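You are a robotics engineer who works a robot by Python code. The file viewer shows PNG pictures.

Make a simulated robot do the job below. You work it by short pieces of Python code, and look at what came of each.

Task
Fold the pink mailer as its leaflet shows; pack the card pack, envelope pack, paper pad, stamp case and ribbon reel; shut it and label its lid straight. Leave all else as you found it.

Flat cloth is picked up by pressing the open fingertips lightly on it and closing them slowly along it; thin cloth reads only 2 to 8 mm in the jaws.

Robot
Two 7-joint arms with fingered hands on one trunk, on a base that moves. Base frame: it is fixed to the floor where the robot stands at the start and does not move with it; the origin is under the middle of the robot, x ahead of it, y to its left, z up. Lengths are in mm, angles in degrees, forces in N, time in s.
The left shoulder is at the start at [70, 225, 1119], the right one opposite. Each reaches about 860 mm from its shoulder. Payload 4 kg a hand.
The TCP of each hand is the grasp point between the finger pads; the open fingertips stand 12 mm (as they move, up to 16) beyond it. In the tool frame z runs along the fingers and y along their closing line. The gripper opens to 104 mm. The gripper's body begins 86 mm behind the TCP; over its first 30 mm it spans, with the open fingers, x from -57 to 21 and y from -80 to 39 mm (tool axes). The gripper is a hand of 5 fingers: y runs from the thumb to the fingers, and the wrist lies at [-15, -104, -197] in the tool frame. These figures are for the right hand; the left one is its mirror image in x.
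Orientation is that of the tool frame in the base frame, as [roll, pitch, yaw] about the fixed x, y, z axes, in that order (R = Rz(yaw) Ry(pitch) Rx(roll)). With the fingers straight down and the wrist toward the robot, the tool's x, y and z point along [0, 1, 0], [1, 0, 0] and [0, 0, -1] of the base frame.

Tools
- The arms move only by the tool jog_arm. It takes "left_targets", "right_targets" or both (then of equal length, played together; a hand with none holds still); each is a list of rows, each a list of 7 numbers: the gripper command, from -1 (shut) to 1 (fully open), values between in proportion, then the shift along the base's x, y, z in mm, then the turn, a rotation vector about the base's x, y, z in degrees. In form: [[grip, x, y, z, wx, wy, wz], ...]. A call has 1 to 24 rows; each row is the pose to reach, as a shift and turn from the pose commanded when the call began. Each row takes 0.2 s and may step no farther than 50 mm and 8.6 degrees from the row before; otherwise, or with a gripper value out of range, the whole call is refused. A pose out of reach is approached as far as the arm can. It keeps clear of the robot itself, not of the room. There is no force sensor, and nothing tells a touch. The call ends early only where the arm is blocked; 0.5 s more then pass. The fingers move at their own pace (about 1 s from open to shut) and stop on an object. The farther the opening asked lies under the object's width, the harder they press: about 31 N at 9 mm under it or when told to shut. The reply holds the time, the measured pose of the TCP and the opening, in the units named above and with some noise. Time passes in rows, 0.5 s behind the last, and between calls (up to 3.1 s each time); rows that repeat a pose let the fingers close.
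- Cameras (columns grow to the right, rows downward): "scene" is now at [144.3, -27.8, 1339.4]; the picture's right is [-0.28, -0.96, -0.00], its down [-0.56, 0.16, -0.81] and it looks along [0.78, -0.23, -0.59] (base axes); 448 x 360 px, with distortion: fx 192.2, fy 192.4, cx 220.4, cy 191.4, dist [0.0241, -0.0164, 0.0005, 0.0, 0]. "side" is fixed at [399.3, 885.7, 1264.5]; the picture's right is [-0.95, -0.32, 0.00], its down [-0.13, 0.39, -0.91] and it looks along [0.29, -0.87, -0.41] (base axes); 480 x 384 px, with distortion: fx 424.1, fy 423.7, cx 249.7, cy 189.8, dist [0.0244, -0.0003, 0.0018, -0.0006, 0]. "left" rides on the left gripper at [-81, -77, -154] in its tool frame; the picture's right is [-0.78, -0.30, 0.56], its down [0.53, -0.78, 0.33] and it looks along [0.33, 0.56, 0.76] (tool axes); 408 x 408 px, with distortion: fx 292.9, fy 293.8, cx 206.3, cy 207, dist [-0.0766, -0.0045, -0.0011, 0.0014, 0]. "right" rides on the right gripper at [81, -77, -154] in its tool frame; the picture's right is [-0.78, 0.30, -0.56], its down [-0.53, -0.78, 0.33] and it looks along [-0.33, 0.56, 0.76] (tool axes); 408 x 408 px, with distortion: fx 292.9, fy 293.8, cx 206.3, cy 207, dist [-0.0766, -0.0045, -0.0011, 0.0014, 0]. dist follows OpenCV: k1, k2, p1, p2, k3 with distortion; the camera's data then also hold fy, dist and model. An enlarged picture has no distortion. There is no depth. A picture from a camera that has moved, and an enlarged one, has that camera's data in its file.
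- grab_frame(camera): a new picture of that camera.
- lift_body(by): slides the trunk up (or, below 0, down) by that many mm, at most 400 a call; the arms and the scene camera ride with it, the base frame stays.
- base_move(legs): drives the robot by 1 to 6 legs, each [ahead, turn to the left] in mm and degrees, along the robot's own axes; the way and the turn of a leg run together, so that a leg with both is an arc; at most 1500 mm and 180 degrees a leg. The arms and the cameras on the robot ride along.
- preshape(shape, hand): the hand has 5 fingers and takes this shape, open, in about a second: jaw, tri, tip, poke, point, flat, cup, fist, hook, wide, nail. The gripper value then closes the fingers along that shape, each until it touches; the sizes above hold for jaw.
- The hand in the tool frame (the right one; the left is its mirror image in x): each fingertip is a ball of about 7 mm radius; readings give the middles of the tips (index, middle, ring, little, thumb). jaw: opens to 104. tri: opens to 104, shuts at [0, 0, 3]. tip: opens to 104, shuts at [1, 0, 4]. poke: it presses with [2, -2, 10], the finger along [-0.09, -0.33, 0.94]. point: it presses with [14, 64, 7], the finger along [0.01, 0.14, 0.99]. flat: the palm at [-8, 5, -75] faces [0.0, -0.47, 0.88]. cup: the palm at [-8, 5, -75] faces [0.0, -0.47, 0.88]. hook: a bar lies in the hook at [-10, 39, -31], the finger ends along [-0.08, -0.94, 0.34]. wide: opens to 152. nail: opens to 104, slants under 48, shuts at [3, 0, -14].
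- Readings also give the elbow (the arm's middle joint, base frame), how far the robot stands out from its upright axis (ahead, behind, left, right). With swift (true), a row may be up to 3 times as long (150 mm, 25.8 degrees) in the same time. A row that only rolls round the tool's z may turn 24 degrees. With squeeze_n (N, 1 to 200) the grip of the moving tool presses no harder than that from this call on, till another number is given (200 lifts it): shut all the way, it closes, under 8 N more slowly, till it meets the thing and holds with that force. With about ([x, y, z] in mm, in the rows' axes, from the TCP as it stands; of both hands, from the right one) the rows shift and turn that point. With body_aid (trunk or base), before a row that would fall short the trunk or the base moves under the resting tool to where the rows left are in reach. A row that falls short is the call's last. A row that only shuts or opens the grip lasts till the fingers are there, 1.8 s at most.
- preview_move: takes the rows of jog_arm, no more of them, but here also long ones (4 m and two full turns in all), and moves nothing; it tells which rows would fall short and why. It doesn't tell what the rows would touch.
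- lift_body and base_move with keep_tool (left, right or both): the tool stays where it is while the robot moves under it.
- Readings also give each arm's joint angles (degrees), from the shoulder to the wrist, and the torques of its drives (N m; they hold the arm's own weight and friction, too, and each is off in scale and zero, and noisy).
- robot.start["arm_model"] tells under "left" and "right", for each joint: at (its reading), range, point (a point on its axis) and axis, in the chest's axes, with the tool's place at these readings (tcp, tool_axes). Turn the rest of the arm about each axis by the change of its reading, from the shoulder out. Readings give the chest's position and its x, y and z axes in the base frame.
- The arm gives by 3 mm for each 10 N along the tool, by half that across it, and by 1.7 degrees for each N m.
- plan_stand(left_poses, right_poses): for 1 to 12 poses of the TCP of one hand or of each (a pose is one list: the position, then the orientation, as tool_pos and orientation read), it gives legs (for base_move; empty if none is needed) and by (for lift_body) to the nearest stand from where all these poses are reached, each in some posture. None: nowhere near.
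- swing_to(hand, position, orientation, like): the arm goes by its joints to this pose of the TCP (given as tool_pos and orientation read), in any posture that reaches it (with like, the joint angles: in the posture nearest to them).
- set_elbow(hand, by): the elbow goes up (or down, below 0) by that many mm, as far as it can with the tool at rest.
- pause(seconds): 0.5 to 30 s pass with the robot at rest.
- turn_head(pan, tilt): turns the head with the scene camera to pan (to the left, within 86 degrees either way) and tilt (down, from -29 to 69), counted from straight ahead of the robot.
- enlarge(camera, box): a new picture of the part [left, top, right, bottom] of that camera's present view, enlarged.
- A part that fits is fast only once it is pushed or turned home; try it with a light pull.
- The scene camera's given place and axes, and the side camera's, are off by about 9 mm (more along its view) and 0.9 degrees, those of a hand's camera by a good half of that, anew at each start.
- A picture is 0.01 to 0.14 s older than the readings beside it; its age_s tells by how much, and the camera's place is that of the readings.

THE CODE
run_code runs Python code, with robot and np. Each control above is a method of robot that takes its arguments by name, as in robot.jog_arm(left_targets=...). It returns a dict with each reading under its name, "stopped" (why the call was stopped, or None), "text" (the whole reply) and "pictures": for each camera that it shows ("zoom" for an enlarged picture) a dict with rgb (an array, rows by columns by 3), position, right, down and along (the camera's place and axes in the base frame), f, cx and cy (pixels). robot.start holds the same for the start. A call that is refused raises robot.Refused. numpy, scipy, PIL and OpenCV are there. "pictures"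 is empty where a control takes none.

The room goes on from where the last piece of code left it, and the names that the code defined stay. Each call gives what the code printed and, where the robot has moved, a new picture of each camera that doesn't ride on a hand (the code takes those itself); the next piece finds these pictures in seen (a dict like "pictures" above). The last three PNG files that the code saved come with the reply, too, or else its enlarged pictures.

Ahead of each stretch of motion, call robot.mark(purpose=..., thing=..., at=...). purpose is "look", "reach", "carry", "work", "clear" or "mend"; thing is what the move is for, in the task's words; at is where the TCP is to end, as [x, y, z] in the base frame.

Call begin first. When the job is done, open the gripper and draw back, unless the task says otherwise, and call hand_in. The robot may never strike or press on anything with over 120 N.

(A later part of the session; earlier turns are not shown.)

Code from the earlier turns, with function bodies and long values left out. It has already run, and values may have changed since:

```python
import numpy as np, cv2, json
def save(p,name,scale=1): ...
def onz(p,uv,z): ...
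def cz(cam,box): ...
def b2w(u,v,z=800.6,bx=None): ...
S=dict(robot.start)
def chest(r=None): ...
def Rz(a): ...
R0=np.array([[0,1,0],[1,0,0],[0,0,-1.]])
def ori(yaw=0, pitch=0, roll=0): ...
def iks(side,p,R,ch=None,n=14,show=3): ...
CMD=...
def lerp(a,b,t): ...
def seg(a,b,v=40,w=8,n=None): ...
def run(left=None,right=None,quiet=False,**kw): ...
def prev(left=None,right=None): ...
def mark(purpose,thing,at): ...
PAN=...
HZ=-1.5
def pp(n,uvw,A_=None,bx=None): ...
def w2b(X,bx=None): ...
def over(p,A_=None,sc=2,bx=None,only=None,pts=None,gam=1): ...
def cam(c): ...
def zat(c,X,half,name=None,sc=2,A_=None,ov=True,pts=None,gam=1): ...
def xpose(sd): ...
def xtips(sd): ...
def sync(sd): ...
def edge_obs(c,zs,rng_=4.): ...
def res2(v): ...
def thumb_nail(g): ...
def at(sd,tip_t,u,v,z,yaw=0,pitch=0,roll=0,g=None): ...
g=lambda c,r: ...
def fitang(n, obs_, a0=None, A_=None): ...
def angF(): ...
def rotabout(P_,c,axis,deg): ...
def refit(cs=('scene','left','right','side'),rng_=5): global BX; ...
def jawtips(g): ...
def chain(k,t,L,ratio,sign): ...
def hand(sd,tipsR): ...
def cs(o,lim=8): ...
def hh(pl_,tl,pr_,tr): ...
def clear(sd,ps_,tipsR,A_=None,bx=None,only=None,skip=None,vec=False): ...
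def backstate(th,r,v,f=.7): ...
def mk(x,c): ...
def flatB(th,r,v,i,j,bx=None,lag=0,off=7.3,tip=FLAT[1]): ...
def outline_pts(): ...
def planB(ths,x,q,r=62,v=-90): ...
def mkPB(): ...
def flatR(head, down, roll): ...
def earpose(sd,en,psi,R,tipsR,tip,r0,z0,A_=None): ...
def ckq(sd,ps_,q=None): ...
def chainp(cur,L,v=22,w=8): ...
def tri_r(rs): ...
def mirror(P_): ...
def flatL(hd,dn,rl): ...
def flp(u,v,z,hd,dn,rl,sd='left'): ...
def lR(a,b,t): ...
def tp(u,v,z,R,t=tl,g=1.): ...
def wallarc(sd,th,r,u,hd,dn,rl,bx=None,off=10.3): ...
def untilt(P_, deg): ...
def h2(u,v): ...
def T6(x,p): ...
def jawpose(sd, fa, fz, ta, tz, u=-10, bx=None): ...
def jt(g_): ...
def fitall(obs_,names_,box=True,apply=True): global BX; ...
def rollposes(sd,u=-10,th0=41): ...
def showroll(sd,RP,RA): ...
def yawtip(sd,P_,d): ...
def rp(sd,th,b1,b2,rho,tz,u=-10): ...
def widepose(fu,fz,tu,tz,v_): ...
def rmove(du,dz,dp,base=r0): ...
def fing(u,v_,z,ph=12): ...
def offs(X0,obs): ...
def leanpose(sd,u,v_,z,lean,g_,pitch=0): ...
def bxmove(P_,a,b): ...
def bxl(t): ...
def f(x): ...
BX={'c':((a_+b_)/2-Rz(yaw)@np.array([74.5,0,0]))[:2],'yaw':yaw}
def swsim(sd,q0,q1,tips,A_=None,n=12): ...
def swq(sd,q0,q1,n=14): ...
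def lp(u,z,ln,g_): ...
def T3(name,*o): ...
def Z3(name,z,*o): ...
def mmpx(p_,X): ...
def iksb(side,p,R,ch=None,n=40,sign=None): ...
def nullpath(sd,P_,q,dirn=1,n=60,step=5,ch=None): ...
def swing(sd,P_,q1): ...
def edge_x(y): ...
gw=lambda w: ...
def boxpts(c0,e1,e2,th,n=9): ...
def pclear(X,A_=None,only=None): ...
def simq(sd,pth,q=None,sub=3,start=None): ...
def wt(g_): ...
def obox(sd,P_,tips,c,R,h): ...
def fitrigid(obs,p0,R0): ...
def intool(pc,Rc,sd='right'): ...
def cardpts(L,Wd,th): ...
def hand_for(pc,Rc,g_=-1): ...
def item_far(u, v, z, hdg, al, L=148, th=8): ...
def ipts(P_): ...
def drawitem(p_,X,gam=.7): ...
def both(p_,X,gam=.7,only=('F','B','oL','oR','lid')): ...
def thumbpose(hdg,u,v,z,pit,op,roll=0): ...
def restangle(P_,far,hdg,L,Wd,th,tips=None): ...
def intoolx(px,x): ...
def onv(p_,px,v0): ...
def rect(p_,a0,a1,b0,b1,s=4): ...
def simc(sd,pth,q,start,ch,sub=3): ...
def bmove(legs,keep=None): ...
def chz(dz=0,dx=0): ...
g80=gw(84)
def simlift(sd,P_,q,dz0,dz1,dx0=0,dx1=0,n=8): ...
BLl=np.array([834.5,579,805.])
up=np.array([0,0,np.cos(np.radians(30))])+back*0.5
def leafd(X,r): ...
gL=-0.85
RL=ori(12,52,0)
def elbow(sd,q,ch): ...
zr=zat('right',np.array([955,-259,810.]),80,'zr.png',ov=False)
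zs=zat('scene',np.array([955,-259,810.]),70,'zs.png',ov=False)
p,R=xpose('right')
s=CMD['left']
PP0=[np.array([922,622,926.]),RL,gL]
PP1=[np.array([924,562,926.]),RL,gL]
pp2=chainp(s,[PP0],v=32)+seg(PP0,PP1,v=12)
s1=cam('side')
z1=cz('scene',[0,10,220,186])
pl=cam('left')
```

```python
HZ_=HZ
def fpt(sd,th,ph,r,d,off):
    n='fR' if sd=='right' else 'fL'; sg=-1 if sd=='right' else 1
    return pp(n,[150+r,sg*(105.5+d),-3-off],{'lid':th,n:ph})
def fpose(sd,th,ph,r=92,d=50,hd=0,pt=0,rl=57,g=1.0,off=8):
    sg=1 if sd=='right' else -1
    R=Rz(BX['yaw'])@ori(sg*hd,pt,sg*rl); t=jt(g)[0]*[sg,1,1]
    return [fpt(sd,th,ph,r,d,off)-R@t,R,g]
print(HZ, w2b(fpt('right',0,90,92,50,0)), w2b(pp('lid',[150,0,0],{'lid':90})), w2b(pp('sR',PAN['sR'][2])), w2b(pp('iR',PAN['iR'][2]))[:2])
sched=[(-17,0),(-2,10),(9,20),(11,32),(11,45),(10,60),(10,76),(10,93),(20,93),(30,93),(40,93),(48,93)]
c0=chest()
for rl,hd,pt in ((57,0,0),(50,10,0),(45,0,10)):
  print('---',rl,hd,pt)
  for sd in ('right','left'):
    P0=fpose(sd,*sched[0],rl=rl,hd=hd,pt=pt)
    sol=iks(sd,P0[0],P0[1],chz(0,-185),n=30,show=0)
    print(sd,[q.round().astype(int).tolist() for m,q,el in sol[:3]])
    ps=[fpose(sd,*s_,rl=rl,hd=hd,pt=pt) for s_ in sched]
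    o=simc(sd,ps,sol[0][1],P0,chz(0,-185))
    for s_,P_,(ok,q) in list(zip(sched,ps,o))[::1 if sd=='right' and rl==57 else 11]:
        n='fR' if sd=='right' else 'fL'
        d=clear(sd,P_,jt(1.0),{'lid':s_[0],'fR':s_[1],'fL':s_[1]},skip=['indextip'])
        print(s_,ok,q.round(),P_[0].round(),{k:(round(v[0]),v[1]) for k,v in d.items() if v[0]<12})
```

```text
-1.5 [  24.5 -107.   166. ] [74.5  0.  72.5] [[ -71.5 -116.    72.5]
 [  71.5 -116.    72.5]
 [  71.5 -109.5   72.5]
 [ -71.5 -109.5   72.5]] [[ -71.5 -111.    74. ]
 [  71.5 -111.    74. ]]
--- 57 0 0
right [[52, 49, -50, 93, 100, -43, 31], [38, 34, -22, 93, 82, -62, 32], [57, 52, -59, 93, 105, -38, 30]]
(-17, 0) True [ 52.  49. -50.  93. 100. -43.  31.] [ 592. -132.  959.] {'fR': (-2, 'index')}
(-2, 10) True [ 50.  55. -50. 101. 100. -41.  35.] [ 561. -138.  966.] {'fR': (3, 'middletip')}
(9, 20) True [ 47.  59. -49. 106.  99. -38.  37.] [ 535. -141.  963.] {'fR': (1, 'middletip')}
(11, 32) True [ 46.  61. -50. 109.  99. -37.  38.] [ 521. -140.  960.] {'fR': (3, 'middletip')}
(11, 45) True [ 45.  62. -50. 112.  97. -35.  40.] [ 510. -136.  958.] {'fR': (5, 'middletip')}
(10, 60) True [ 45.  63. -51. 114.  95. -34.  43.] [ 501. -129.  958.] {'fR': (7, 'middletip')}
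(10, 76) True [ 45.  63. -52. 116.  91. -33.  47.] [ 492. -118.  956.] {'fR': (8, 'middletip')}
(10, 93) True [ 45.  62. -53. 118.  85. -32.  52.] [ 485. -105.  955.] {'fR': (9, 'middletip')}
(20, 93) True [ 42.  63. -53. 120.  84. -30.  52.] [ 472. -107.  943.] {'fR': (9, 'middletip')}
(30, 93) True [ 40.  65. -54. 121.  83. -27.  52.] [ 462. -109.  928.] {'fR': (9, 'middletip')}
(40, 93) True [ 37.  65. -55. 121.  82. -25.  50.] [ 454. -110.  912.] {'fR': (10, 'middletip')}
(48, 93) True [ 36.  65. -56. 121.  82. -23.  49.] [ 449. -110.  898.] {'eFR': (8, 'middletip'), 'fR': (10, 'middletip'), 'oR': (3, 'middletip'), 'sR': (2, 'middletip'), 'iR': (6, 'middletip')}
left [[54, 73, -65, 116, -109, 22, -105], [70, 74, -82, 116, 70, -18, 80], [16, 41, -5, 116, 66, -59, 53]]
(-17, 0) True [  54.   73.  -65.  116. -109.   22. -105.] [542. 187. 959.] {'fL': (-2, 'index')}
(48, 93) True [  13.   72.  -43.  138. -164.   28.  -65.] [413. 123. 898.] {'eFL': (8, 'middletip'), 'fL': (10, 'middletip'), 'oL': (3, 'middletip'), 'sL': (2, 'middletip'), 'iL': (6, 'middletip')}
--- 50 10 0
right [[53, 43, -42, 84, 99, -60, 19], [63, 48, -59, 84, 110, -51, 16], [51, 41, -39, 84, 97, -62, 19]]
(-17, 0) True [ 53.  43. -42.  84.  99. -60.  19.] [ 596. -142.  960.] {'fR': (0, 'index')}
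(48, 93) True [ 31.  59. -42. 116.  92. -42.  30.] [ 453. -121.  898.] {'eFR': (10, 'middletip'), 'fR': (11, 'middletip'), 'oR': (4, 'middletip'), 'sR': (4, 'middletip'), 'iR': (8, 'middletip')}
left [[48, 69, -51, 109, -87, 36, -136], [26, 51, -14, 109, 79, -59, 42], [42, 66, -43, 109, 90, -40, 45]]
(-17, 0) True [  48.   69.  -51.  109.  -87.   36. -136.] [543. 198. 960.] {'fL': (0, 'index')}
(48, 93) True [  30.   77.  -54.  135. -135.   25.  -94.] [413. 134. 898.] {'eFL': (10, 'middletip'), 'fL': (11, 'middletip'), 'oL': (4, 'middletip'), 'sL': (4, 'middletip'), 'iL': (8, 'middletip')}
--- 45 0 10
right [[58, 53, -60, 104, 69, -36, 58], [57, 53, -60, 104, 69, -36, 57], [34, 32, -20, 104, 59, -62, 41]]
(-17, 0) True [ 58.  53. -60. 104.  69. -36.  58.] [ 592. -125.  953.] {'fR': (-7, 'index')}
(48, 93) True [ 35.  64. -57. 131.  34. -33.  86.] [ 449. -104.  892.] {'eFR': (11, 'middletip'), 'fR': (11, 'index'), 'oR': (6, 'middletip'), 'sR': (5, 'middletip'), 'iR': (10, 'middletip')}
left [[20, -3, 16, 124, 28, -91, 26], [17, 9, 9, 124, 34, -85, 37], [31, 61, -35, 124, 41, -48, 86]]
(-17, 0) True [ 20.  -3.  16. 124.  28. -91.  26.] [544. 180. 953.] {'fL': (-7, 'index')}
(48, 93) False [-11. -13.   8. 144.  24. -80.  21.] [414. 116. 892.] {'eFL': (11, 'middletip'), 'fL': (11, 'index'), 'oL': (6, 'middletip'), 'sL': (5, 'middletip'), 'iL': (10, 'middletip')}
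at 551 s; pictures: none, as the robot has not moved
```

```python
FP=dict(r=100,d=48,hd=10,pt=0,rl=50)
PL0=fpose('left',-17,0,**FP); PLpre=[PL0[0]+Rz(BX['yaw'])@np.array([12,60,15.]),PL0[1],1.0]
LW=[PLpre[0]+[185,0,0],PLpre[1],1.0]
print(PLpre[0],LW[0])
s=CMD['left']
l1=[np.array([905,585,935.]),RL,gL]; l2=[np.array([825,545,975.]),lerp(l1,LW,0.25)[1],-0.4]
pl_=chainp(s,[l1,l2,LW],v=40,w=7)
GR=[np.array([956.5,-255.5,810.5]),ori(0,1,7),g80]
pr=chainp(CMD['right'],[[np.array([925,-262,858.]),ori(0,2,7),g80],[np.array([955,-256,836.]),GR[1],g80]],v=30)+seg([np.array([955,-256,836.]),GR[1],g80],GR,n=3)
print(len(pl_),len(pr))
for sd,pp_,tf in (('right',pr,wt),('left',pl_,jt)):
    o=simq(sd,pp_)
    for (ok,q),P_ in zip(o,pp_):
        d=clear(sd,P_,tf(P_[2])); k=min(d,key=lambda k:d[k][0])
        C,r,nm=hand(sd,tf(P_[2])); 
        print(sd,ok,q.round(),P_[0].round(),k,round(d[k][0]),d[k][1],round(leafd(C@P_[1].T+P_[0]+[0,40,0],r).min()),elbow(sd,q,chest()).round())
prev(left=pl_,right=pr)
```

```text
[547.99 257.21 982.19] [732.99 257.21 982.19]
13 10
right True [ 108.   49. -130.   93.   66.  -31.   64.] [ 817. -280.  872.] table 57 thumbtip 384 [ 467. -467. 1196.]
right True [ 106.   45. -130.   85.   72.  -30.   59.] [ 844. -276.  868.] table 54 thumbtip 367 [ 486. -449. 1193.]
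right True [ 103.   40. -129.   77.   80.  -29.   52.] [ 871. -271.  865.] table 51 thumbtip 351 [ 504. -429. 1186.]
right True [ 100.   36. -126.   69.   87.  -29.   44.] [ 898. -267.  861.] table 48 thumbtip 336 [ 521. -409. 1174.]
right True [  96.   32. -122.   58.   95.  -30.   34.] [ 925. -262.  858.] table 44 thumbtip 323 [ 536. -387. 1157.]
right True [  92.   28. -119.   51.   99.  -31.   28.] [ 940. -259.  847.] table 33 middletip 314 [ 546. -369. 1139.]
right True [  88.   24. -115.   41.  104.  -33.   20.] [ 955. -256.  836.] table 22 middletip 306 [ 555. -347. 1119.]
right True [  87.   23. -115.   40.  104.  -33.   19.] [ 956. -256.  828.] table 13 middletip 304 [ 556. -344. 1113.]
right True [  86.   23. -115.   38.  104.  -32.   18.] [ 956. -256.  819.] table 5 middletip 303 [ 556. -340. 1107.]
right True [  84.   22. -114.   37.  105.  -32.   17.] [ 956. -256.  810.] table -4 middletip 301 [ 557. -337. 1101.]
left True [ 34.  52. -18.  62.  39.  -3.  14.] [905. 585. 935.] things 65 wrist 28 [386. 478. 975.]
left True [ 29.  59. -19.  71.  45.  -9.  19.] [878. 572. 948.] things 94 wrist 27 [356. 502. 995.]
left True [ 26.  67. -21.  78.  54. -12.  22.] [852. 558. 962.] things 99 wrist 46 [ 330.  525. 1027.]
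left True [ 25.  76. -26.  84.  68. -13.  22.] [825. 545. 975.] things 99 wrist 71 [ 308.  542. 1068.]
left True [ 26.  78. -27.  88.  74. -16.  21.] [815. 513. 976.] things 94 thumbtip 76 [ 304.  545. 1079.]
left True [ 27.  79. -27.  91.  80. -21.  21.] [805. 481. 977.] things 87 thumbtip 83 [ 302.  546. 1084.]
left True [ 27.  79. -27.  94.  85. -25.  21.] [794. 449. 977.] things 81 thumbtip 88 [ 303.  546. 1085.]
left True [ 28.  79. -27.  96.  89. -30.  22.] [784. 417. 978.] things 79 thumbtip 93 [ 306.  545. 1082.]
left True [ 30.  77. -27.  98.  92. -34.  23.] [774. 385. 979.] things 83 thumbtip 98 [ 310.  543. 1078.]
left True [ 31.  76. -27. 100.  95. -38.  25.] [764. 353. 980.] things 96 thumbtip 103 [ 317.  541. 1070.]
left True [ 33.  74. -28. 101.  97. -42.  28.] [753. 321. 981.] things 99 wrist 109 [ 325.  537. 1062.]
left True [ 34.  71. -29. 102.  99. -45.  30.] [743. 289. 981.] things 99 wrist 114 [ 335.  532. 1052.]
left True [ 35.  68. -29. 103. 101. -48.  32.] [733. 257. 982.] fL 83 thumbtip 120 [ 345.  526. 1042.]
every row is in reach
at 551 s; pictures: scene, side
```

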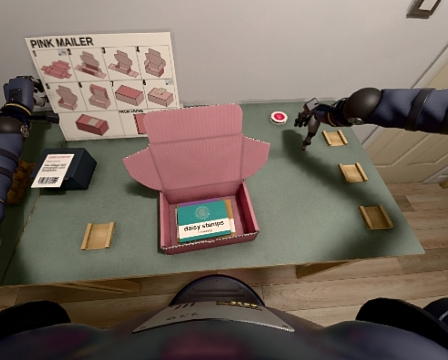

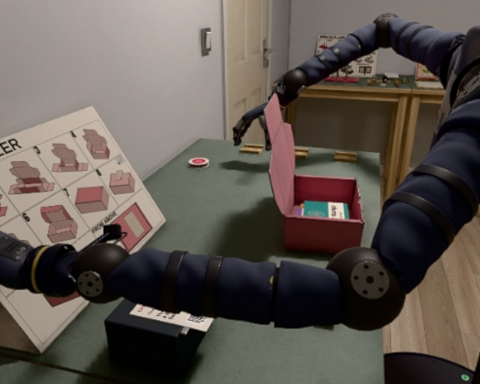

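```python
pr=chainp(CMD['right'],[[np.array([925,-262,858.]),ori(0,2,7),g80],[np.array([955,-256,836.]),GR[1],g80]],v=22)+seg([np.array([955,-256,836.]),GR[1],g80],GR,n=4)
print(len(pr))
mark('reach','ribbon reel',GR[0])
run(left=pl_,right=pr)
print(xtips('right'))
zr=zat('right',np.array([953,-258,810.]),80,'zr.png',ov=False)
zs=zat('scene',np.array([953,-258,815.]),70,'zs.png',ov=False)
zd=zat('side',np.array([953,-258,820.]),90,'zd.png',ov=False)
```

```text
13
left t 554.5 pos [730.04 257.08 982.91] err(box) [-2.93  0.33  0.73] rot err [ 0.24 -0.4  -0.27] gap 103.8 q [ 36.  70. -32. 104. 103. -46.  31.]
right t 554.5 pos [ 952.01 -252.96  812.44] err(box) [-4.04  3.2   1.94] rot err [-0.24 -0.29  0.01] gap 84.4 q [  83.   24. -108.   40.   95.  -33.   22.]
[[1000.67 -246.31  811.1 ]
 [1000.49 -263.25  808.68]
 [1002.53 -280.14  810.15]
 [1001.19 -297.96  823.72]
 [ 901.48 -253.29  808.94]]
at 555 s; pictures: scene, side, zr.png, zs.png, zd.png
```

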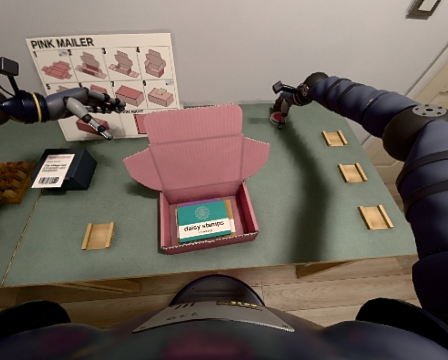

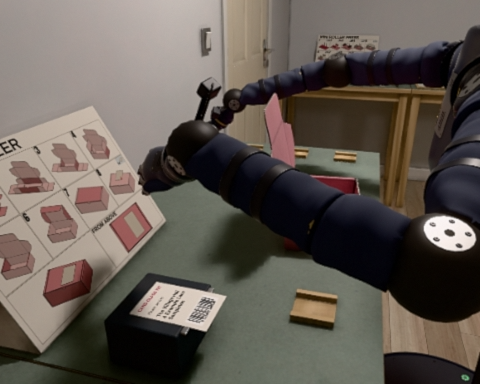

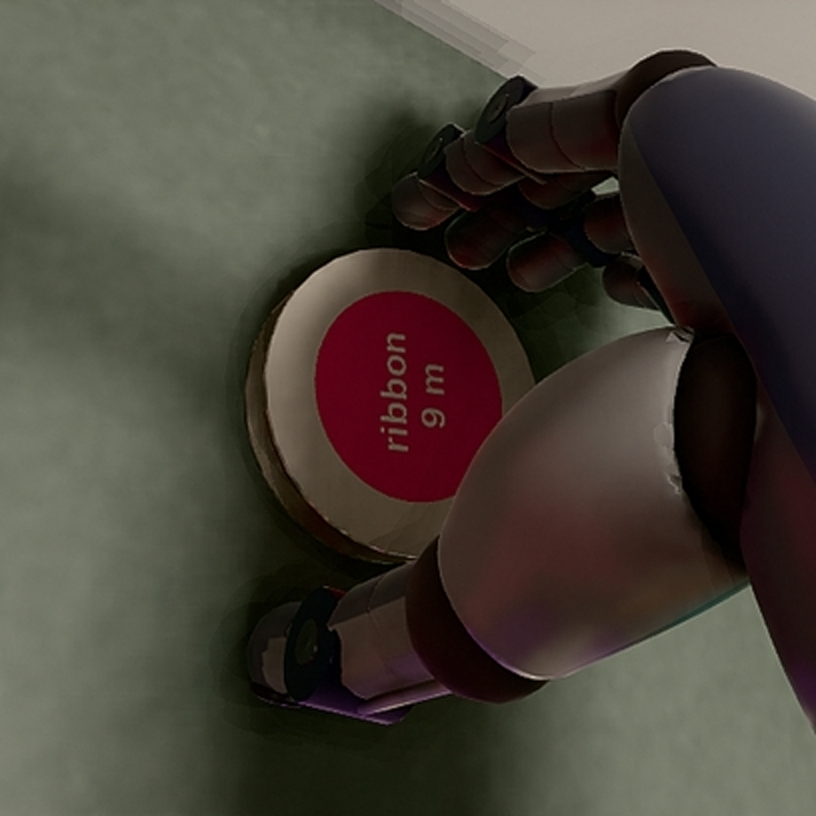

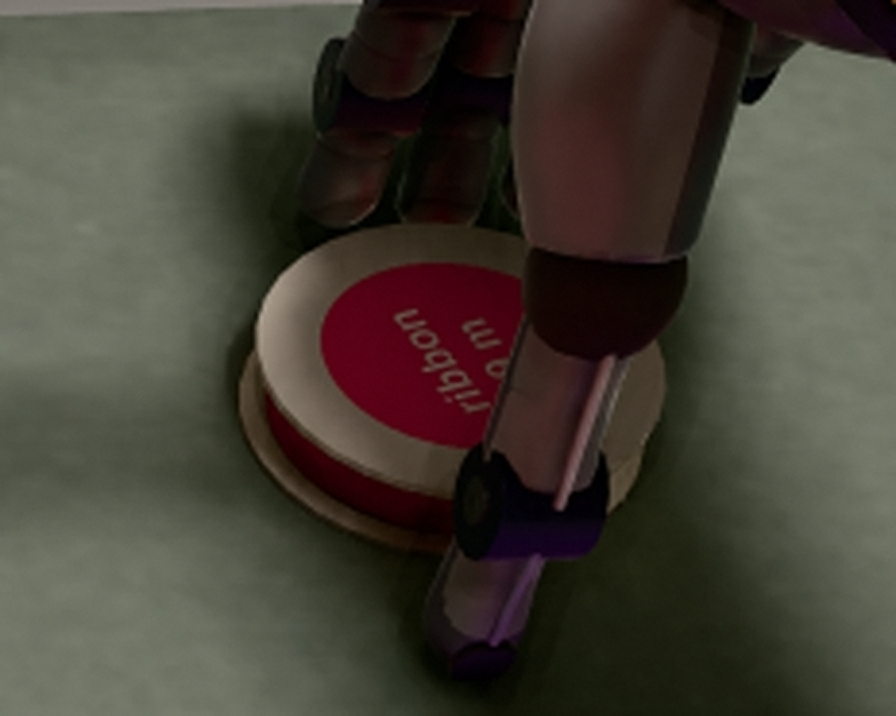

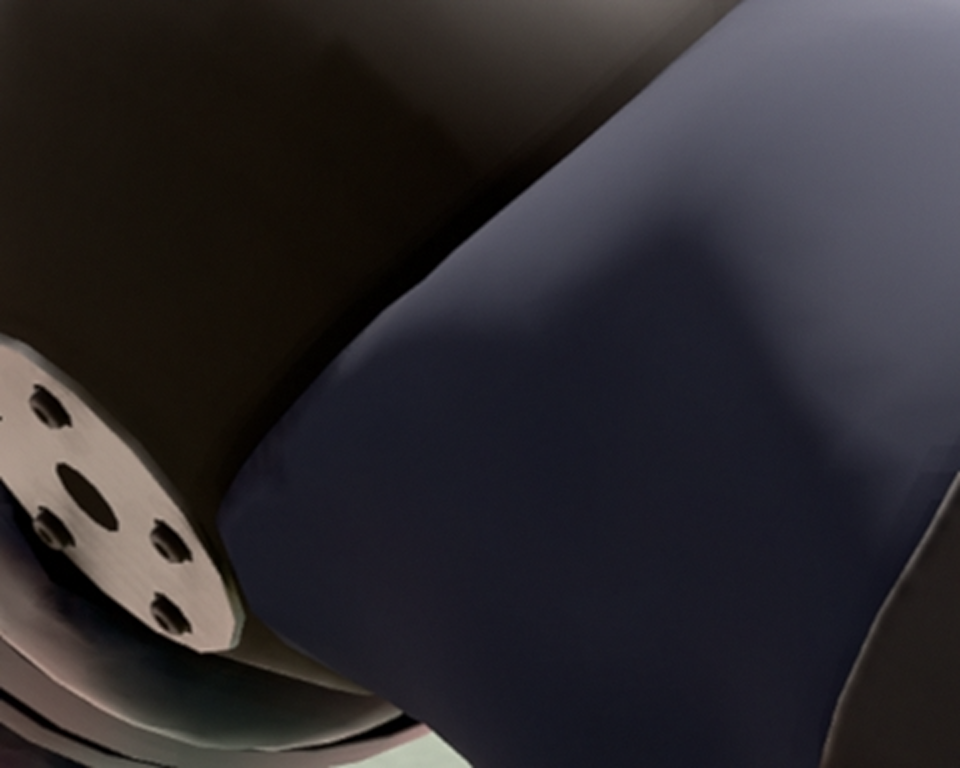

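```python
G1=[GR[0],GR[1],-1]
run(right=[G1,G1,G1,G1],squeeze_n=10)
print(xtips('right'))
mark('carry','ribbon reel',GR[0]+[-4,0,22])
run(right=seg(G1,[GR[0]+[-4,0,22],GR[1],-1],n=3))
print(xtips('right'))
p,R=xpose('right')
zr=zat('right',p,80,'zr.png',ov=False,gam=0.7)
zs=zat('scene',p,70,'zs.png',ov=False,gam=0.7)
```

```text
right t 555.8 pos [ 952.88 -253.92  812.16] err(box) [-3.33  2.12  1.66] rot err [-0.29 -0.19  0.14] gap 60.0 q [  83.   24. -108.   40.   95.  -34.   21.]
[[ 988.45 -247.51  809.01]
 [ 990.67 -264.74  808.34]
 [ 984.54 -281.36  809.88]
 [ 988.53 -297.99  820.39]
 [ 913.35 -253.89  808.43]]
right t 556.9 pos [ 947.22 -253.9   832.7 ] err(box) [-4.97  2.4   0.2 ] rot err [-0.14  0.02  0.07] gap 55.0 q [  87.   26. -112.   45.   96.  -34.   25.]
[[ 980.68 -247.94  829.56]
 [ 981.99 -264.33  828.51]
 [ 976.13 -280.75  830.97]
 [ 977.86 -296.97  840.23]
 [ 908.76 -252.4   829.91]]
at 557 s; pictures: scene, side, zr.png, zs.png
```

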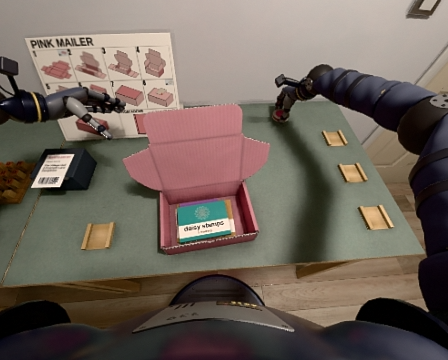

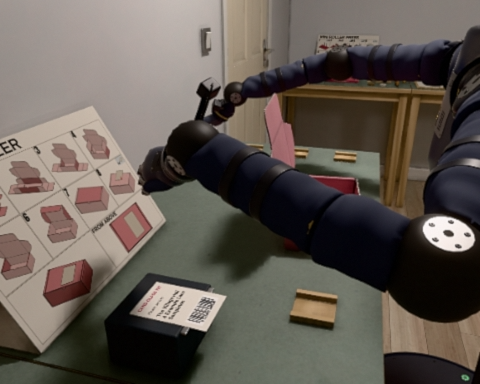

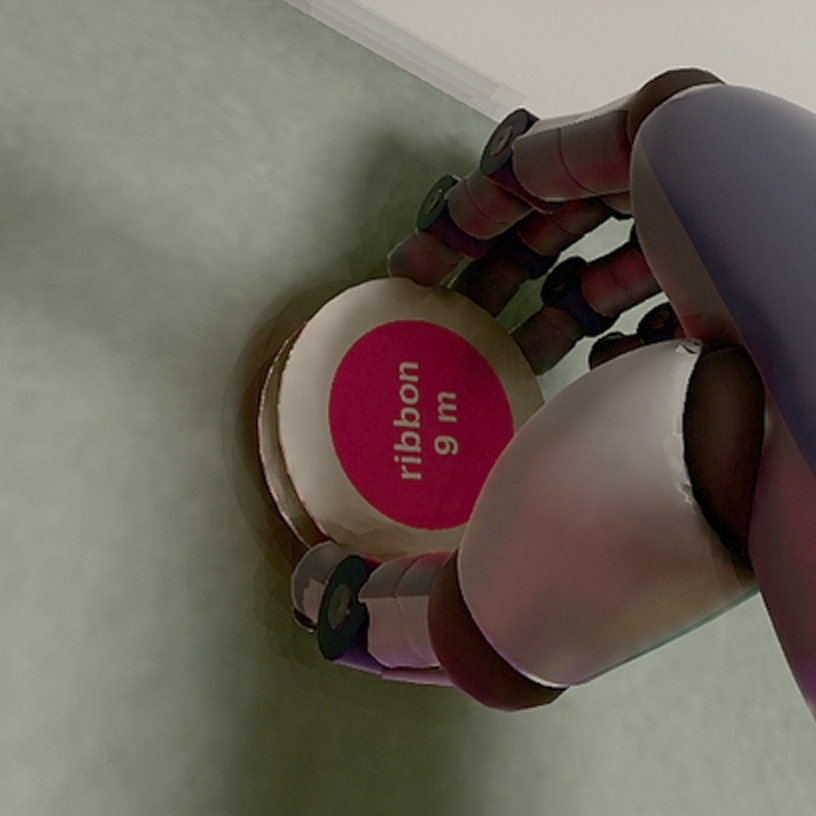

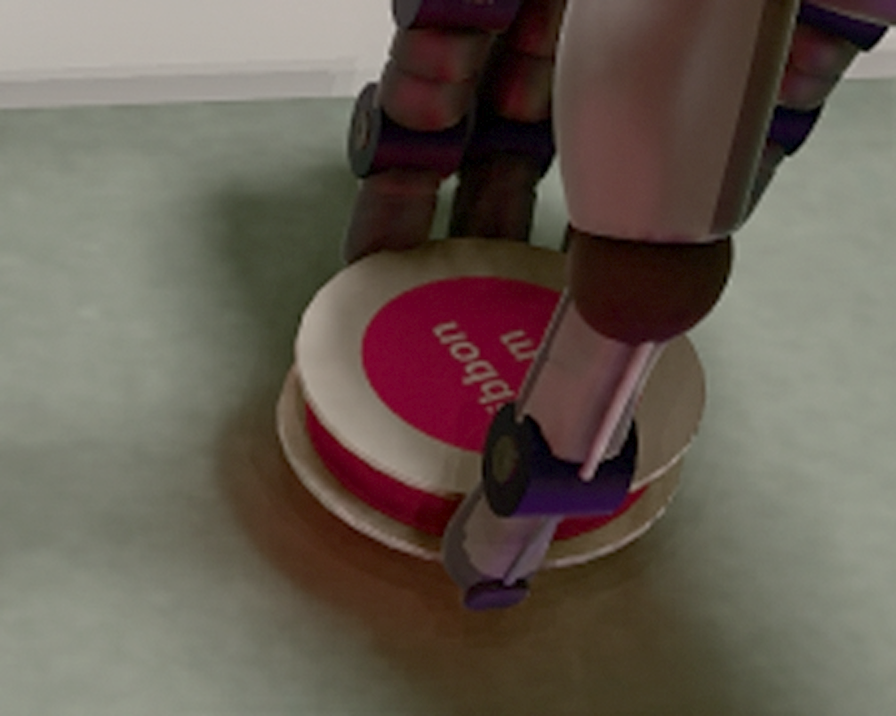

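```python
p,R=xpose('right'); tR=(xtips('right')-p)@R
for dx in (0,-60,-120,-185,-195):
    for sd,tp in (('right',tR),('left',jt(1.))):
        P_=[CMD[sd][0]+[dx,0,0],CMD[sd][1],1]; d=clear(sd,P_,tp); k=min(d,key=lambda k:d[k][0]); print(dx,sd,{k:(round(v[0]),v[1]) for k,v in d.items() if v[0]<60})
c0=chest()
s=[CMD['right'][0]+[-185,0,0],CMD['right'][1],-1]
Hr=[b2w(-6,10,912),Rz(BX['yaw'])@ori(0,1,7),-1]; Dr=[b2w(-6,10,846),Hr[1],-1]
L=[[np.array([680,-265,875.]),ori(3,1,7),-1],[np.array([560,-235,905.]),ori(8,1,7),-1],[np.array([525,-130,915.]),ori(9,1,7),-1],Hr,Dr]
pc=chainp(s,L,v=35)
for (ok,q),P_ in zip(simc('right',pc,np.array(S['right_joint angles']),s,chz(0,-185)),pc):
    d=clear('right',P_,tR); k=min(d,key=lambda k:d[k][0])
    print(ok,q.round(),P_[0].round(),k,round(d[k][0]),d[k][1],elbow('right',q,chz(0,-185)).round())
```

```text
0 right {'table': (21, 'middletip')}
0 left {}
-60 right {'table': (21, 'middletip')}
-60 left {'fL': (46, 'thumbtip')}
-120 right {'table': (21, 'middletip')}
-120 left {'fL': (58, 'thumbtip')}
-185 right {'table': (21, 'middletip'), 'fR': (52, 'camera')}
-185 left {'fL': (38, 'indextip')}
-195 right {'table': (21, 'middletip'), 'fR': (46, 'camera')}
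-195 left {'fL': (37, 'indextip')}
True [  91.   32. -115.   57.   91.  -33.   32.] [ 738. -259.  847.] table 35 middletip [ 351. -390. 1138.]
True [  95.   38. -117.   68.   86.  -33.   39.] [ 709. -262.  861.] table 49 middletip [ 333. -418. 1157.]
True [  99.   43. -119.   78.   81.  -34.   44.] [ 680. -265.  875.] table 63 middletip [ 313. -441. 1172.]
True [ 102.   47. -120.   87.   76.  -35.   49.] [ 650. -258.  882.] table 71 middletip [ 297. -457. 1181.]
True [ 104.   50. -121.   95.   71.  -37.   54.] [ 620. -250.  890.] table 78 middletip [ 280. -472. 1187.]
True [ 107.   54. -121.  102.   68.  -39.   57.] [ 590. -242.  898.] table 86 middletip [ 264. -485. 1190.]
True [ 108.   57. -121.  110.   65.  -42.   60.] [ 560. -235.  905.] fR 82 index [ 248. -496. 1192.]
True [ 108.   55. -120.  112.   62.  -44.   66.] [ 551. -209.  908.] fR 60 index [ 259. -488. 1194.]
True [ 108.   52. -119.  115.   59.  -46.   71.] [ 542. -182.  910.] fR 43 index [ 271. -478. 1197.]
True [ 107.   49. -118.  116.   57.  -49.   76.] [ 534. -156.  912.] fR 37 middle [ 284. -466. 1200.]
True [ 107.   46. -117.  118.   56.  -52.   81.] [ 525. -130.  915.] sR 36 indextip [ 297. -452. 1203.]
True [ 106.   40. -115.  117.   55.  -54.   85.] [522. -98. 914.] sR 25 indextip [ 317. -429. 1204.]
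True [ 105.   35. -114.  116.   54.  -57.   89.] [519. -67. 914.] sR 26 ringtip [ 335. -404. 1205.]
True [ 104.   30. -113.  115.   54.  -59.   93.] [515. -35. 913.] F 36 thumbtip [ 351. -377. 1205.]
True [ 103.   24. -111.  113.   54.  -61.   96.] [512.  -3. 913.] F 37 thumbtip [ 364. -349. 1204.]
True [ 103.   19. -110.  110.   55.  -63.   98.] [509.  29. 912.] lid 37 middle [ 375. -319. 1203.]
True [  99.   18. -112.  109.   50.  -62.  100.] [509.  29. 879.] F 23 thumbtip [ 379. -315. 1182.]
True [  95.   17. -114.  107.   45.  -60.  102.] [509.  29. 846.] lid 18 middle [ 383. -310. 1161.]
at 557 s; pictures: none, as the robot has not moved
```

```python
mark('carry','ribbon reel',Dr[0])
bmove([[-185,0]])
Hr2=[b2w(-5,9,880),Hr[1],-1]
L=[[np.array([680,-265,875.]),ori(3,1,7),-1],[np.array([560,-235,905.]),ori(8,1,7),-1],[np.array([525,-130,915.]),ori(9,1,7),-1],[b2w(-5,-30,912),Hr[1],-1],Hr2]
pc=chainp(CMD['right'],L,v=35)
print([k for k,_ in simq('right',pc)])
if prev(right=pc): run(right=pc)
print(w2b(xtips('right')))
p,R=xpose('right')
zr=zat('right',p+[0,0,-20],130,'zr.png',ov=True,gam=0.7)
zs=zat('scene',b2w(20,0,900),200,'zs.png',ov=True,gam=0.7)
```

```text
[-1.0, 2.4, -0.6] None
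left t 558.5 pos [550.46 259.45 980.06] err(box) [-0.75 -0.15 -0.08] rot err [ 0.22 -0.54 -0.27] gap 103.8 q [ 37.  70. -32. 104. 103. -46.  31.]
right t 558.5 pos [ 766.51 -252.78  830.94] err(box) [-4.73  0.58  0.98] rot err [-0.28 -0.03 -0.08] gap 55.1 q [  87.   26. -112.   46.   96.  -34.   25.]
[True, True, True, True, True, True, True, True, True, True, True, True, True, True, True, True, True]
every row is in reach
right t 563.0 pos [503.53  29.67 883.86] err(box) [-6.3   2.87  3.86] rot err [-0.12 -0.17 -0.06] gap 54.8 q [  99.   19. -112.  111.   50.  -63.  101.]
[[ 21.09  18.08  77.64]
 [ 23.97   2.09  75.77]
 [ 17.66 -16.2   78.78]
 [ 19.22 -31.27  88.49]
 [-49.33  12.1   76.69]]
at 563 s; pictures: scene, side, zr.png, zs.png
```

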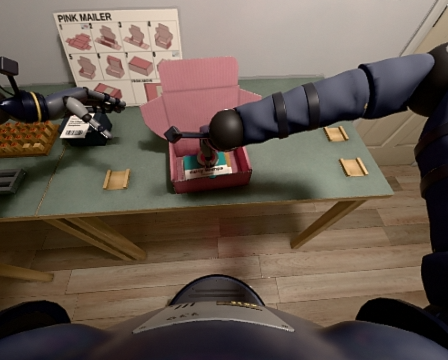

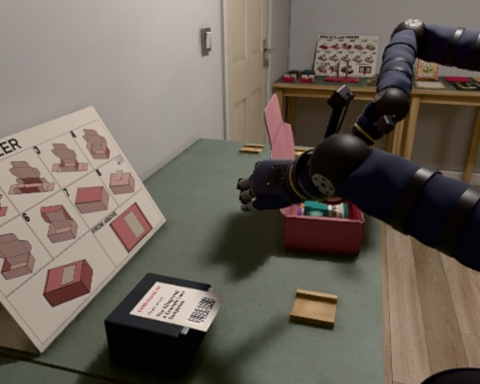

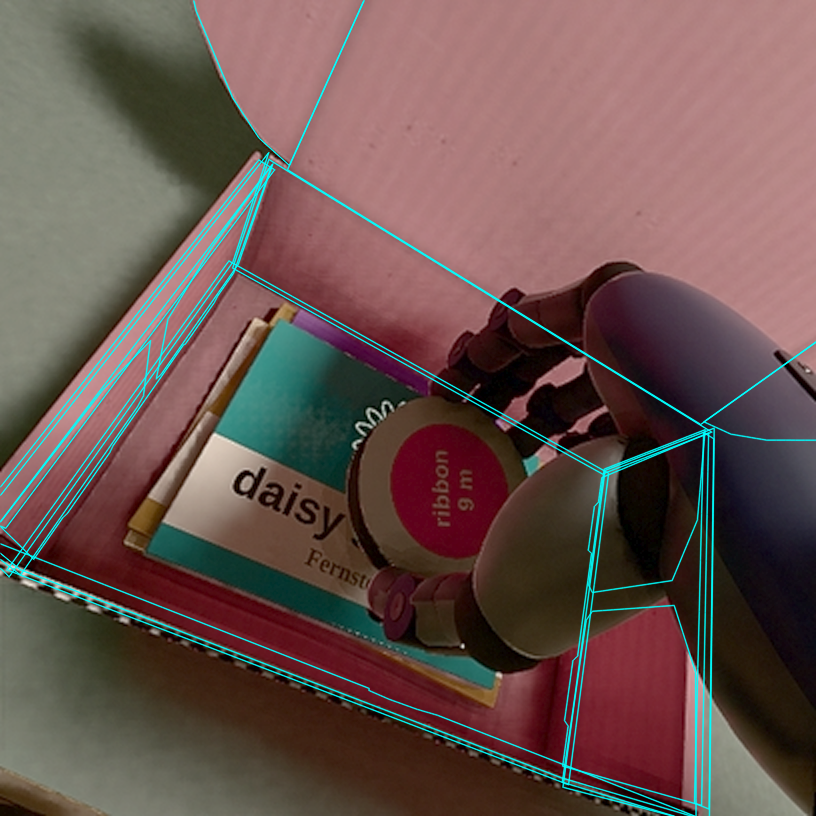

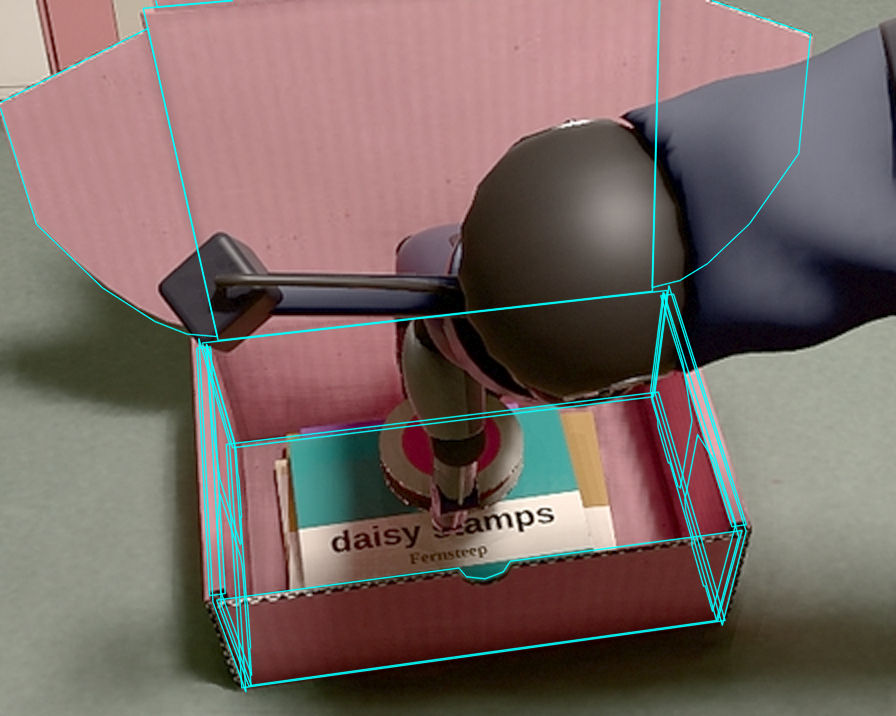

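```python
cur=CMD['right']
Dr=[b2w(3,9,844),cur[1],-1]
pd=seg(cur,Dr,n=4)
mark('carry','ribbon reel',Dr[0])
run(right=pd)
print(w2b(xtips('right')))
p,R=xpose('right')
zr=zat('right',p+[0,0,-5],90,'zr.png',ov=False,gam=0.7)
zd=zat('side',p+[0,0,15],100,'zd.png',ov=False,gam=0.7)
```

```text
right t 564.2 pos [510.71  30.7  849.02] err(box) [-7.04  2.78  5.02] rot err [-0.22 -0.17  0.09] gap 54.8 q [  96.   17. -114.  108.   46.  -61.  102.]
[[ 28.33  18.07  42.77]
 [ 31.26   2.08  40.93]
 [ 24.99 -16.22  43.98]
 [ 26.59 -31.27  53.71]
 [-42.07  11.9   41.86]]
at 564 s; pictures: scene, side, zr.png, zd.png
```

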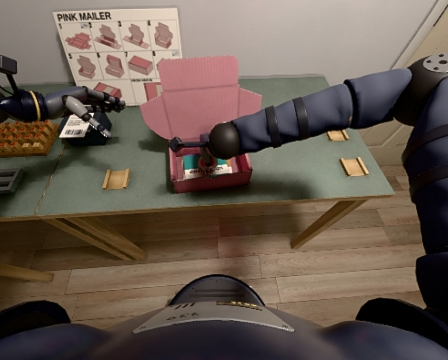

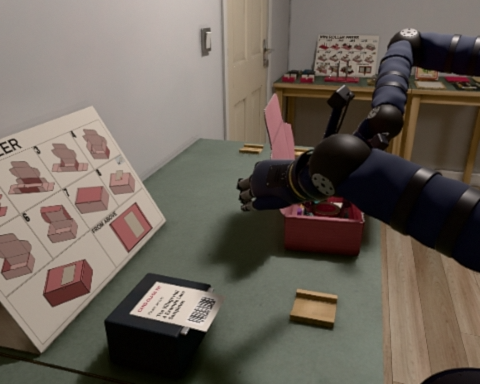

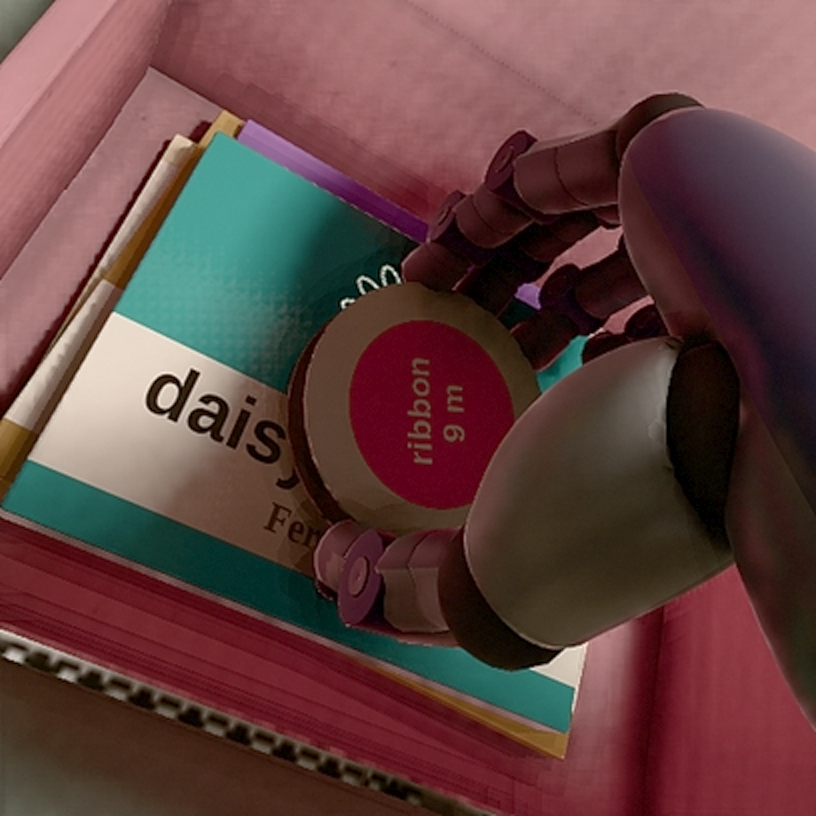

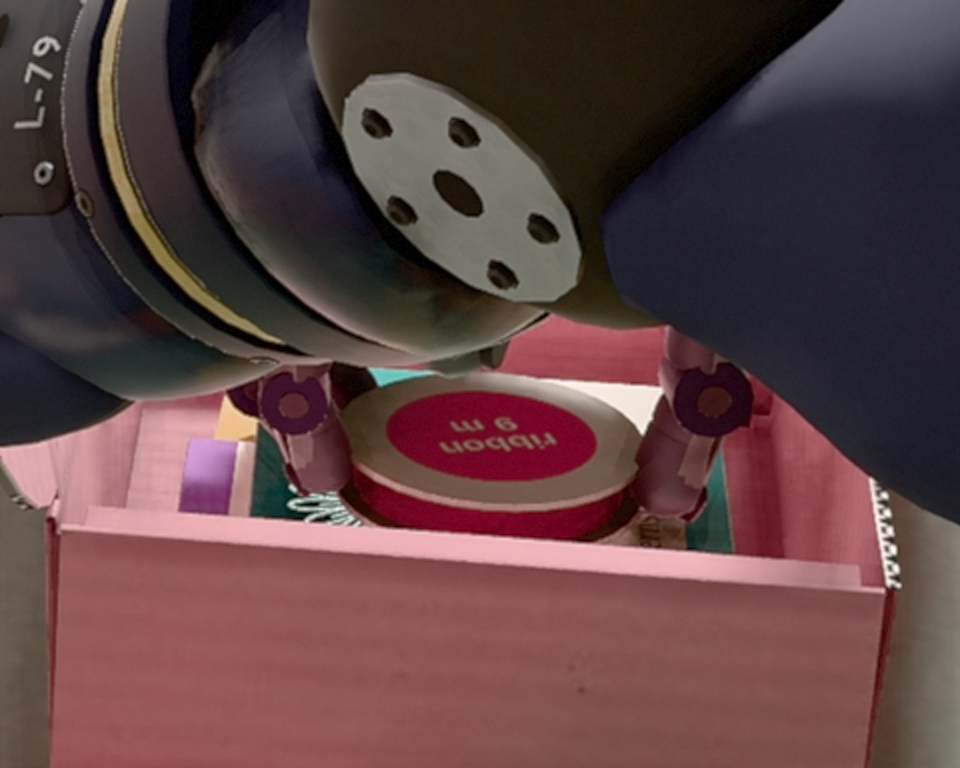

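```python
sync('right'); sync('left')
cur=CMD['right']; RB=Rz(BX['yaw'])
g104=gw(104)
PR0=fpose('right',-17,8,**FP); PR0[2]=g104
PRpre=[PR0[0]+RB@np.array([12,-55,15.]),PR0[1],g104]
O1=[cur[0]+[0,0,0.5],cur[1],gw(80)]
U1=[cur[0]+[0,0,30],cur[1],gw(80)]
U2=[b2w(-10,-10,925),RB@ori(1,0,10),gw(85)]
U3=[b2w(-15,-130,955),RB@ori(6,0,32),gw(95)]
U4=[b2w(15,-205,972),RB@ori(10,0,47),g104]
pr=[O1,O1]+seg(O1,U1,n=2)+chainp(U1,[U2,U3,U4,PRpre],v=38,w=7)
for (ok,q),P_ in zip(simq('right',pr),pr):
    d=clear('right',P_,wt(P_[2])); k=min(d,key=lambda k:d[k][0])
    print(ok,q.round(),w2b(P_[0]).round(),k,round(d[k][0]),d[k][1],elbow('right',q,chest()).round())
prev(right=pr)
```

```text
True [  96.   17. -114.  108.   46.  -61.  102.] [-4. 12. 47.] B 14 middle [ 384. -309. 1163.]
True [  96.   17. -114.  108.   46.  -61.  102.] [-4. 12. 47.] B 14 middle [ 384. -309. 1163.]
True [  98.   18. -113.  108.   48.  -61.  101.] [-4. 12. 61.] F 15 thumbtip [ 383. -311. 1172.]
True [  99.   18. -112.  109.   50.  -62.  100.] [-4. 12. 76.] F 15 thumbtip [ 381. -312. 1182.]
True [ 102.   22. -111.  111.   54.  -60.   97.] [-7.  1. 99.] F 22 thumbtip [ 373. -332. 1194.]
True [ 104.   25. -110.  113.   58.  -59.   94.] [-10. -10. 122.] lid 35 ring [ 363. -351. 1206.]
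True [ 104.   34. -109.  115.   59.  -52.   89.] [-11. -40. 129.] lid 35 ring [ 341. -396. 1199.]
True [ 104.   42. -110.  116.   63.  -44.   82.] [-13. -70. 137.] lid 37 ring [ 315. -435. 1191.]
True [ 104.   50. -110.  115.   72.  -37.   72.] [ -14. -100.  144.] fR 33 little [ 287. -465. 1185.]
True [ 103.   56. -111.  113.   86.  -31.   56.] [ -15. -130.  152.] fR 31 ring [ 261. -489. 1177.]
True [  99.   59. -107.  107.  104.  -31.   36.] [  -5. -155.  158.] fR 20 ringtip [ 249. -499. 1163.]
True [  93.   61. -100.  100.  120.  -34.   19.] [   5. -180.  163.] fR 17 middletip [ 242. -504. 1145.]
True [ 88.  61. -94.  93. 132. -40.   6.] [  15. -205.  169.] fR 20 indextip [ 241. -505. 1129.]
True [ 87.  58. -92.  85. 136. -43.   3.] [  38. -215.  175.] fR 21 indextip [ 256. -494. 1125.]
True [ 86.  54. -90.  77. 139. -47.  -1.] [  61. -226.  181.] fR 35 indextip [ 273. -482. 1122.]
every row is in reach
at 564 s; pictures: scene, side
```

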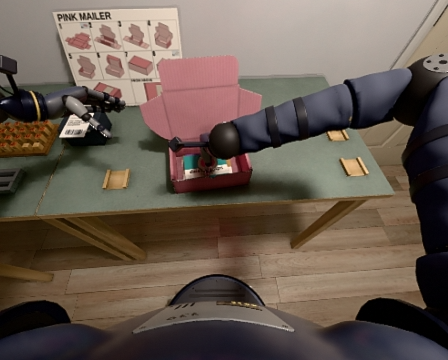

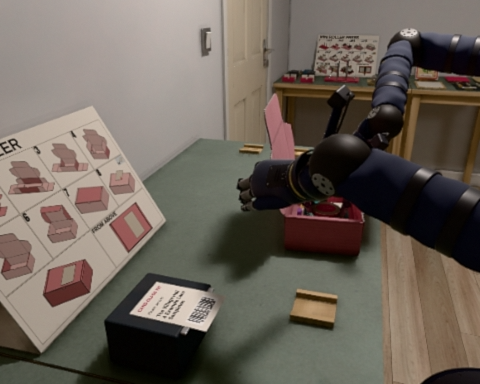

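```python
sched=[(-17,4),(-2,12),(8,22),(11,33),(11,46),(10,60),(10,76),(10,93),(19,93),(28,93),(37,93),(46,93)]
def tpose(th,ps,pt,w=58,d=50,v=0,off=8,rl=7,hd=0,tf=None,gf=None):
    g=gw(w); R=RB@ori(hd,pt,rl); t=wt(g)[4]
    X=pp('tuck',[295.5+d,v,-3-off],{'lid':th,'tuck':ps})
    return [X-R@t,R,g]
q=simq('right',pr)[-1][1]
ps=[[*fpose('right',*s_,**FP)[:2],g104] for s_ in sched]
o=simq('right',ps,q=q,start=PRpre)
for s_,P_,(ok,q) in zip(sched,ps,o):
    d=clear('right',P_,wt(P_[2]),{'lid':s_[0],'fR':s_[1],'fL':s_[1]},skip=['indextip'])
    print(s_,ok,q.round(),w2b(P_[0]).round(),{k:(round(v[0]),v[1]) for k,v in d.items() if v[0]<12})
AT={'lid':46,'fR':90,'fL':93}
T0=tpose(46,0,0,off=22)
X1=[ps[-1][0]+RB@np.array([0,-14,25.]),ps[-1][1],g104]
X2=[b2w(-40,-135,1020),RB@ori(5,0,30),gw(80)]
X3=[T0[0]+RB@np.array([0,-50,14.]),RB@ori(2,0,14),gw(62)]
px=chainp(ps[-1],[X1,X2,X3,T0],v=35,w=7)
o=simq('right',px,q=q,start=ps[-1])
for P_,(ok,q) in zip(px,o):
    d=clear('right',P_,wt(P_[2]),AT)
    print(ok,q.round(),w2b(P_[0]).round(),{k:(round(v[0]),v[1]) for k,v in d.items() if v[0]<20})
ts=[(46,0,0),(46,22,3),(46,44,8),(46,60,13),(46,75,17),(46,90,19),(46,106,19),(53,106,26),(60,106,33),(67,104,38)]
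pt_=[tpose(*t) for t in ts]
o=simq('right',pt_,q=q,start=T0)
for t,P_,(ok,q) in zip(ts,pt_,o):
    d=clear('right',P_,wt(P_[2]),{**AT,'lid':t[0],'tuck':t[1]},skip=['thumbtip'])
    print(t,ok,q.round(),w2b(P_[0]).round(),{k:(round(v[0]),v[1]) for k,v in d.items() if v[0]<20}, w2b(pp('tuck',[365,0,-3],{'lid':t[0],'tuck':t[1]})).round())
```

```text
(-17, 4) True [ 86.  53. -93.  86. 135. -38.   6.] [  53. -170.  165.] {'fR': (1, 'index')}
(-2, 12) True [ 87.  58. -95.  94. 133. -36.   9.] [  20. -171.  171.] {'fR': (5, 'middletip')}
(8, 22) True [ 88.  62. -96. 100. 131. -34.  11.] [  -6. -170.  169.] {'fR': (4, 'middletip')}
(11, 33) True [ 88.  64. -97. 103. 130. -32.  12.] [ -19. -167.  166.] {'fR': (5, 'middletip')}
(11, 46) True [ 88.  65. -98. 106. 128. -31.  14.] [ -29. -162.  164.] {'fR': (7, 'middletip')}
(10, 60) True [ 89.  65. -99. 108. 126. -30.  16.] [ -36. -154.  163.] {'fR': (9, 'middletip')}
(10, 76) True [  90.   65. -101.  110.  124.  -27.   19.] [ -44. -143.  162.] {'fR': (10, 'middletip')}
(10, 93) True [  92.   64. -103.  112.  121.  -25.   23.] [ -48. -129.  161.] {'fR': (11, 'middletip')}
(19, 93) True [  91.   66. -104.  115.  119.  -23.   23.] [ -61. -129.  150.] {'fR': (11, 'middletip')}
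(28, 93) True [  89.   67. -105.  116.  118.  -22.   22.] [ -72. -129.  137.] {'fR': (11, 'middletip')}
(37, 93) True [  88.   68. -106.  117.  117.  -20.   21.] [ -81. -129.  122.] {'fR': (11, 'middletip')}
(46, 93) True [  85.   68. -106.  118.  117.  -18.   19.] [ -88. -129.  106.] {'fR': (11, 'middletip')}
True [  87.   71. -104.  118.  120.  -23.   18.] [ -88. -143.  131.] {'fR': (12, 'indextip')}
True [  99.   68. -109.  120.  104.  -26.   38.] [ -72. -140.  160.] {'lid': (12, 'indextip'), 'fR': (11, 'indextip')}
True [ 107.   64. -110.  120.   95.  -33.   51.] [ -56. -138.  188.] {}
True [ 113.   59. -109.  118.   91.  -40.   58.] [ -40. -135.  217.] {}
True [ 116.   52. -109.  118.   85.  -45.   68.] [ -31. -107.  227.] {'tuck': (6, 'thumbtip')}
True [ 118.   43. -108.  116.   82.  -50.   74.] [-22. -79. 237.] {'tuck': (8, 'thumbtip')}
True [ 121.   35. -108.  113.   81.  -55.   78.] [-13. -51. 247.] {}
True [ 121.   29. -108.  112.   80.  -58.   83.] [-13. -26. 240.] {'tuck': (19, 'thumbtip')}
True [ 122.   22. -108.  110.   79.  -62.   87.] [-13.  -1. 233.] {'tuck': (15, 'thumbtip')}
(46, 0, 0) True [ 121.   22. -109.  112.   77.  -61.   90.] [-23.  -1. 223.] {'tuck': (16, 'thumb')} [-79.  -0. 224.]
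(46, 22, 3) True [ 122.   23. -110.  118.   70.  -62.   97.] [-36.  -1. 211.] {} [-94.   0. 202.]
(46, 44, 8) True [ 120.   22. -112.  124.   60.  -64.  107.] [-44.  -1. 196.] {'lid': (19, 'middletip'), 'tuck': (20, 'middletip')} [-100.    0.  177.]
(46, 60, 13) True [ 119.   21. -114.  127.   50.  -68.  114.] [-46.  -2. 185.] {'lid': (12, 'middletip'), 'tuck': (15, 'middletip')} [-97.   0. 157.]
(46, 75, 17) True [ 117.   20. -116.  129.   42.  -71.  120.] [-44.  -2. 174.] {'lid': (7, 'middletip'), 'tuck': (14, 'middletip')} [-91.   0. 141.]
(46, 90, 19) True [ 115.   19. -117.  129.   38.  -73.  122.] [-39.  -2. 164.] {'lid': (4, 'middletip'), 'tuck': (14, 'littletip')} [-80.   0. 126.]
(46, 106, 19) True [ 113.   19. -119.  127.   36.  -72.  122.] [-29.  -2. 153.] {'lid': (3, 'middletip'), 'tuck': (15, 'thumb')} [-64.   0. 114.]
(53, 106, 26) True [ 110.   16. -122.  130.   24.  -81.  129.] [-38.  -3. 140.] {'lid': (3, 'middletip'), 'tuck': (15, 'thumb')} [-68.   0.  97.]
(60, 106, 33) True [ 105.   13. -126.  132.   14.  -91.  135.] [-45.  -3. 126.] {'lid': (3, 'middletip'), 'tuck': (15, 'thumb')} [-70.   0.  80.]
(67, 104, 38) True [ 101.    9. -130.  131.    7.  -99.  138.] [-51.  -3. 111.] {'lid': (2, 'middletip'), 'tuck': (15, 'thumb')} [-72.   0.  62.]
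at 564 s; pictures: none, as the robot has not moved
```

```python
mark('clear','ribbon reel',U2[0])
if run(right=pr[:6],squeeze_n=200):
    zr=zat('right',b2w(0,10,840),130,'zr.png',ov=False,gam=0.7)
    mark('reach','pink mailer lid side flaps',PRpre[0])
    run(right=pr[6:])
zs=zat('scene',b2w(40,0,930),240,'zs.png',ov=True,gam=0.8)
pl=cam('left'); prr=cam('right'); save(np.hstack([over(pl,only=['lid','fL','tuck','sL']),over(prr,only=['lid','fR','tuck','sR'])]),'zl.png')
```

```text
right t 566.7 pos [507.39   8.35 923.77] err(box) [-0.78  0.21 -1.23] rot err [ 0.09 -0.09  0.06] gap 85.3 q [ 104.   25. -110.  113.   57.  -58.   95.]
right t 569.0 pos [ 609.61 -194.52  983.49] err(box) [-2.45 -0.36 -0.67] rot err [ 0.21 -0.15  0.09] gap 100.7 q [ 85.  54. -90.  78. 139. -47.  -2.]
at 569 s; pictures: scene, side, zr.png, zs.png, zl.png
```

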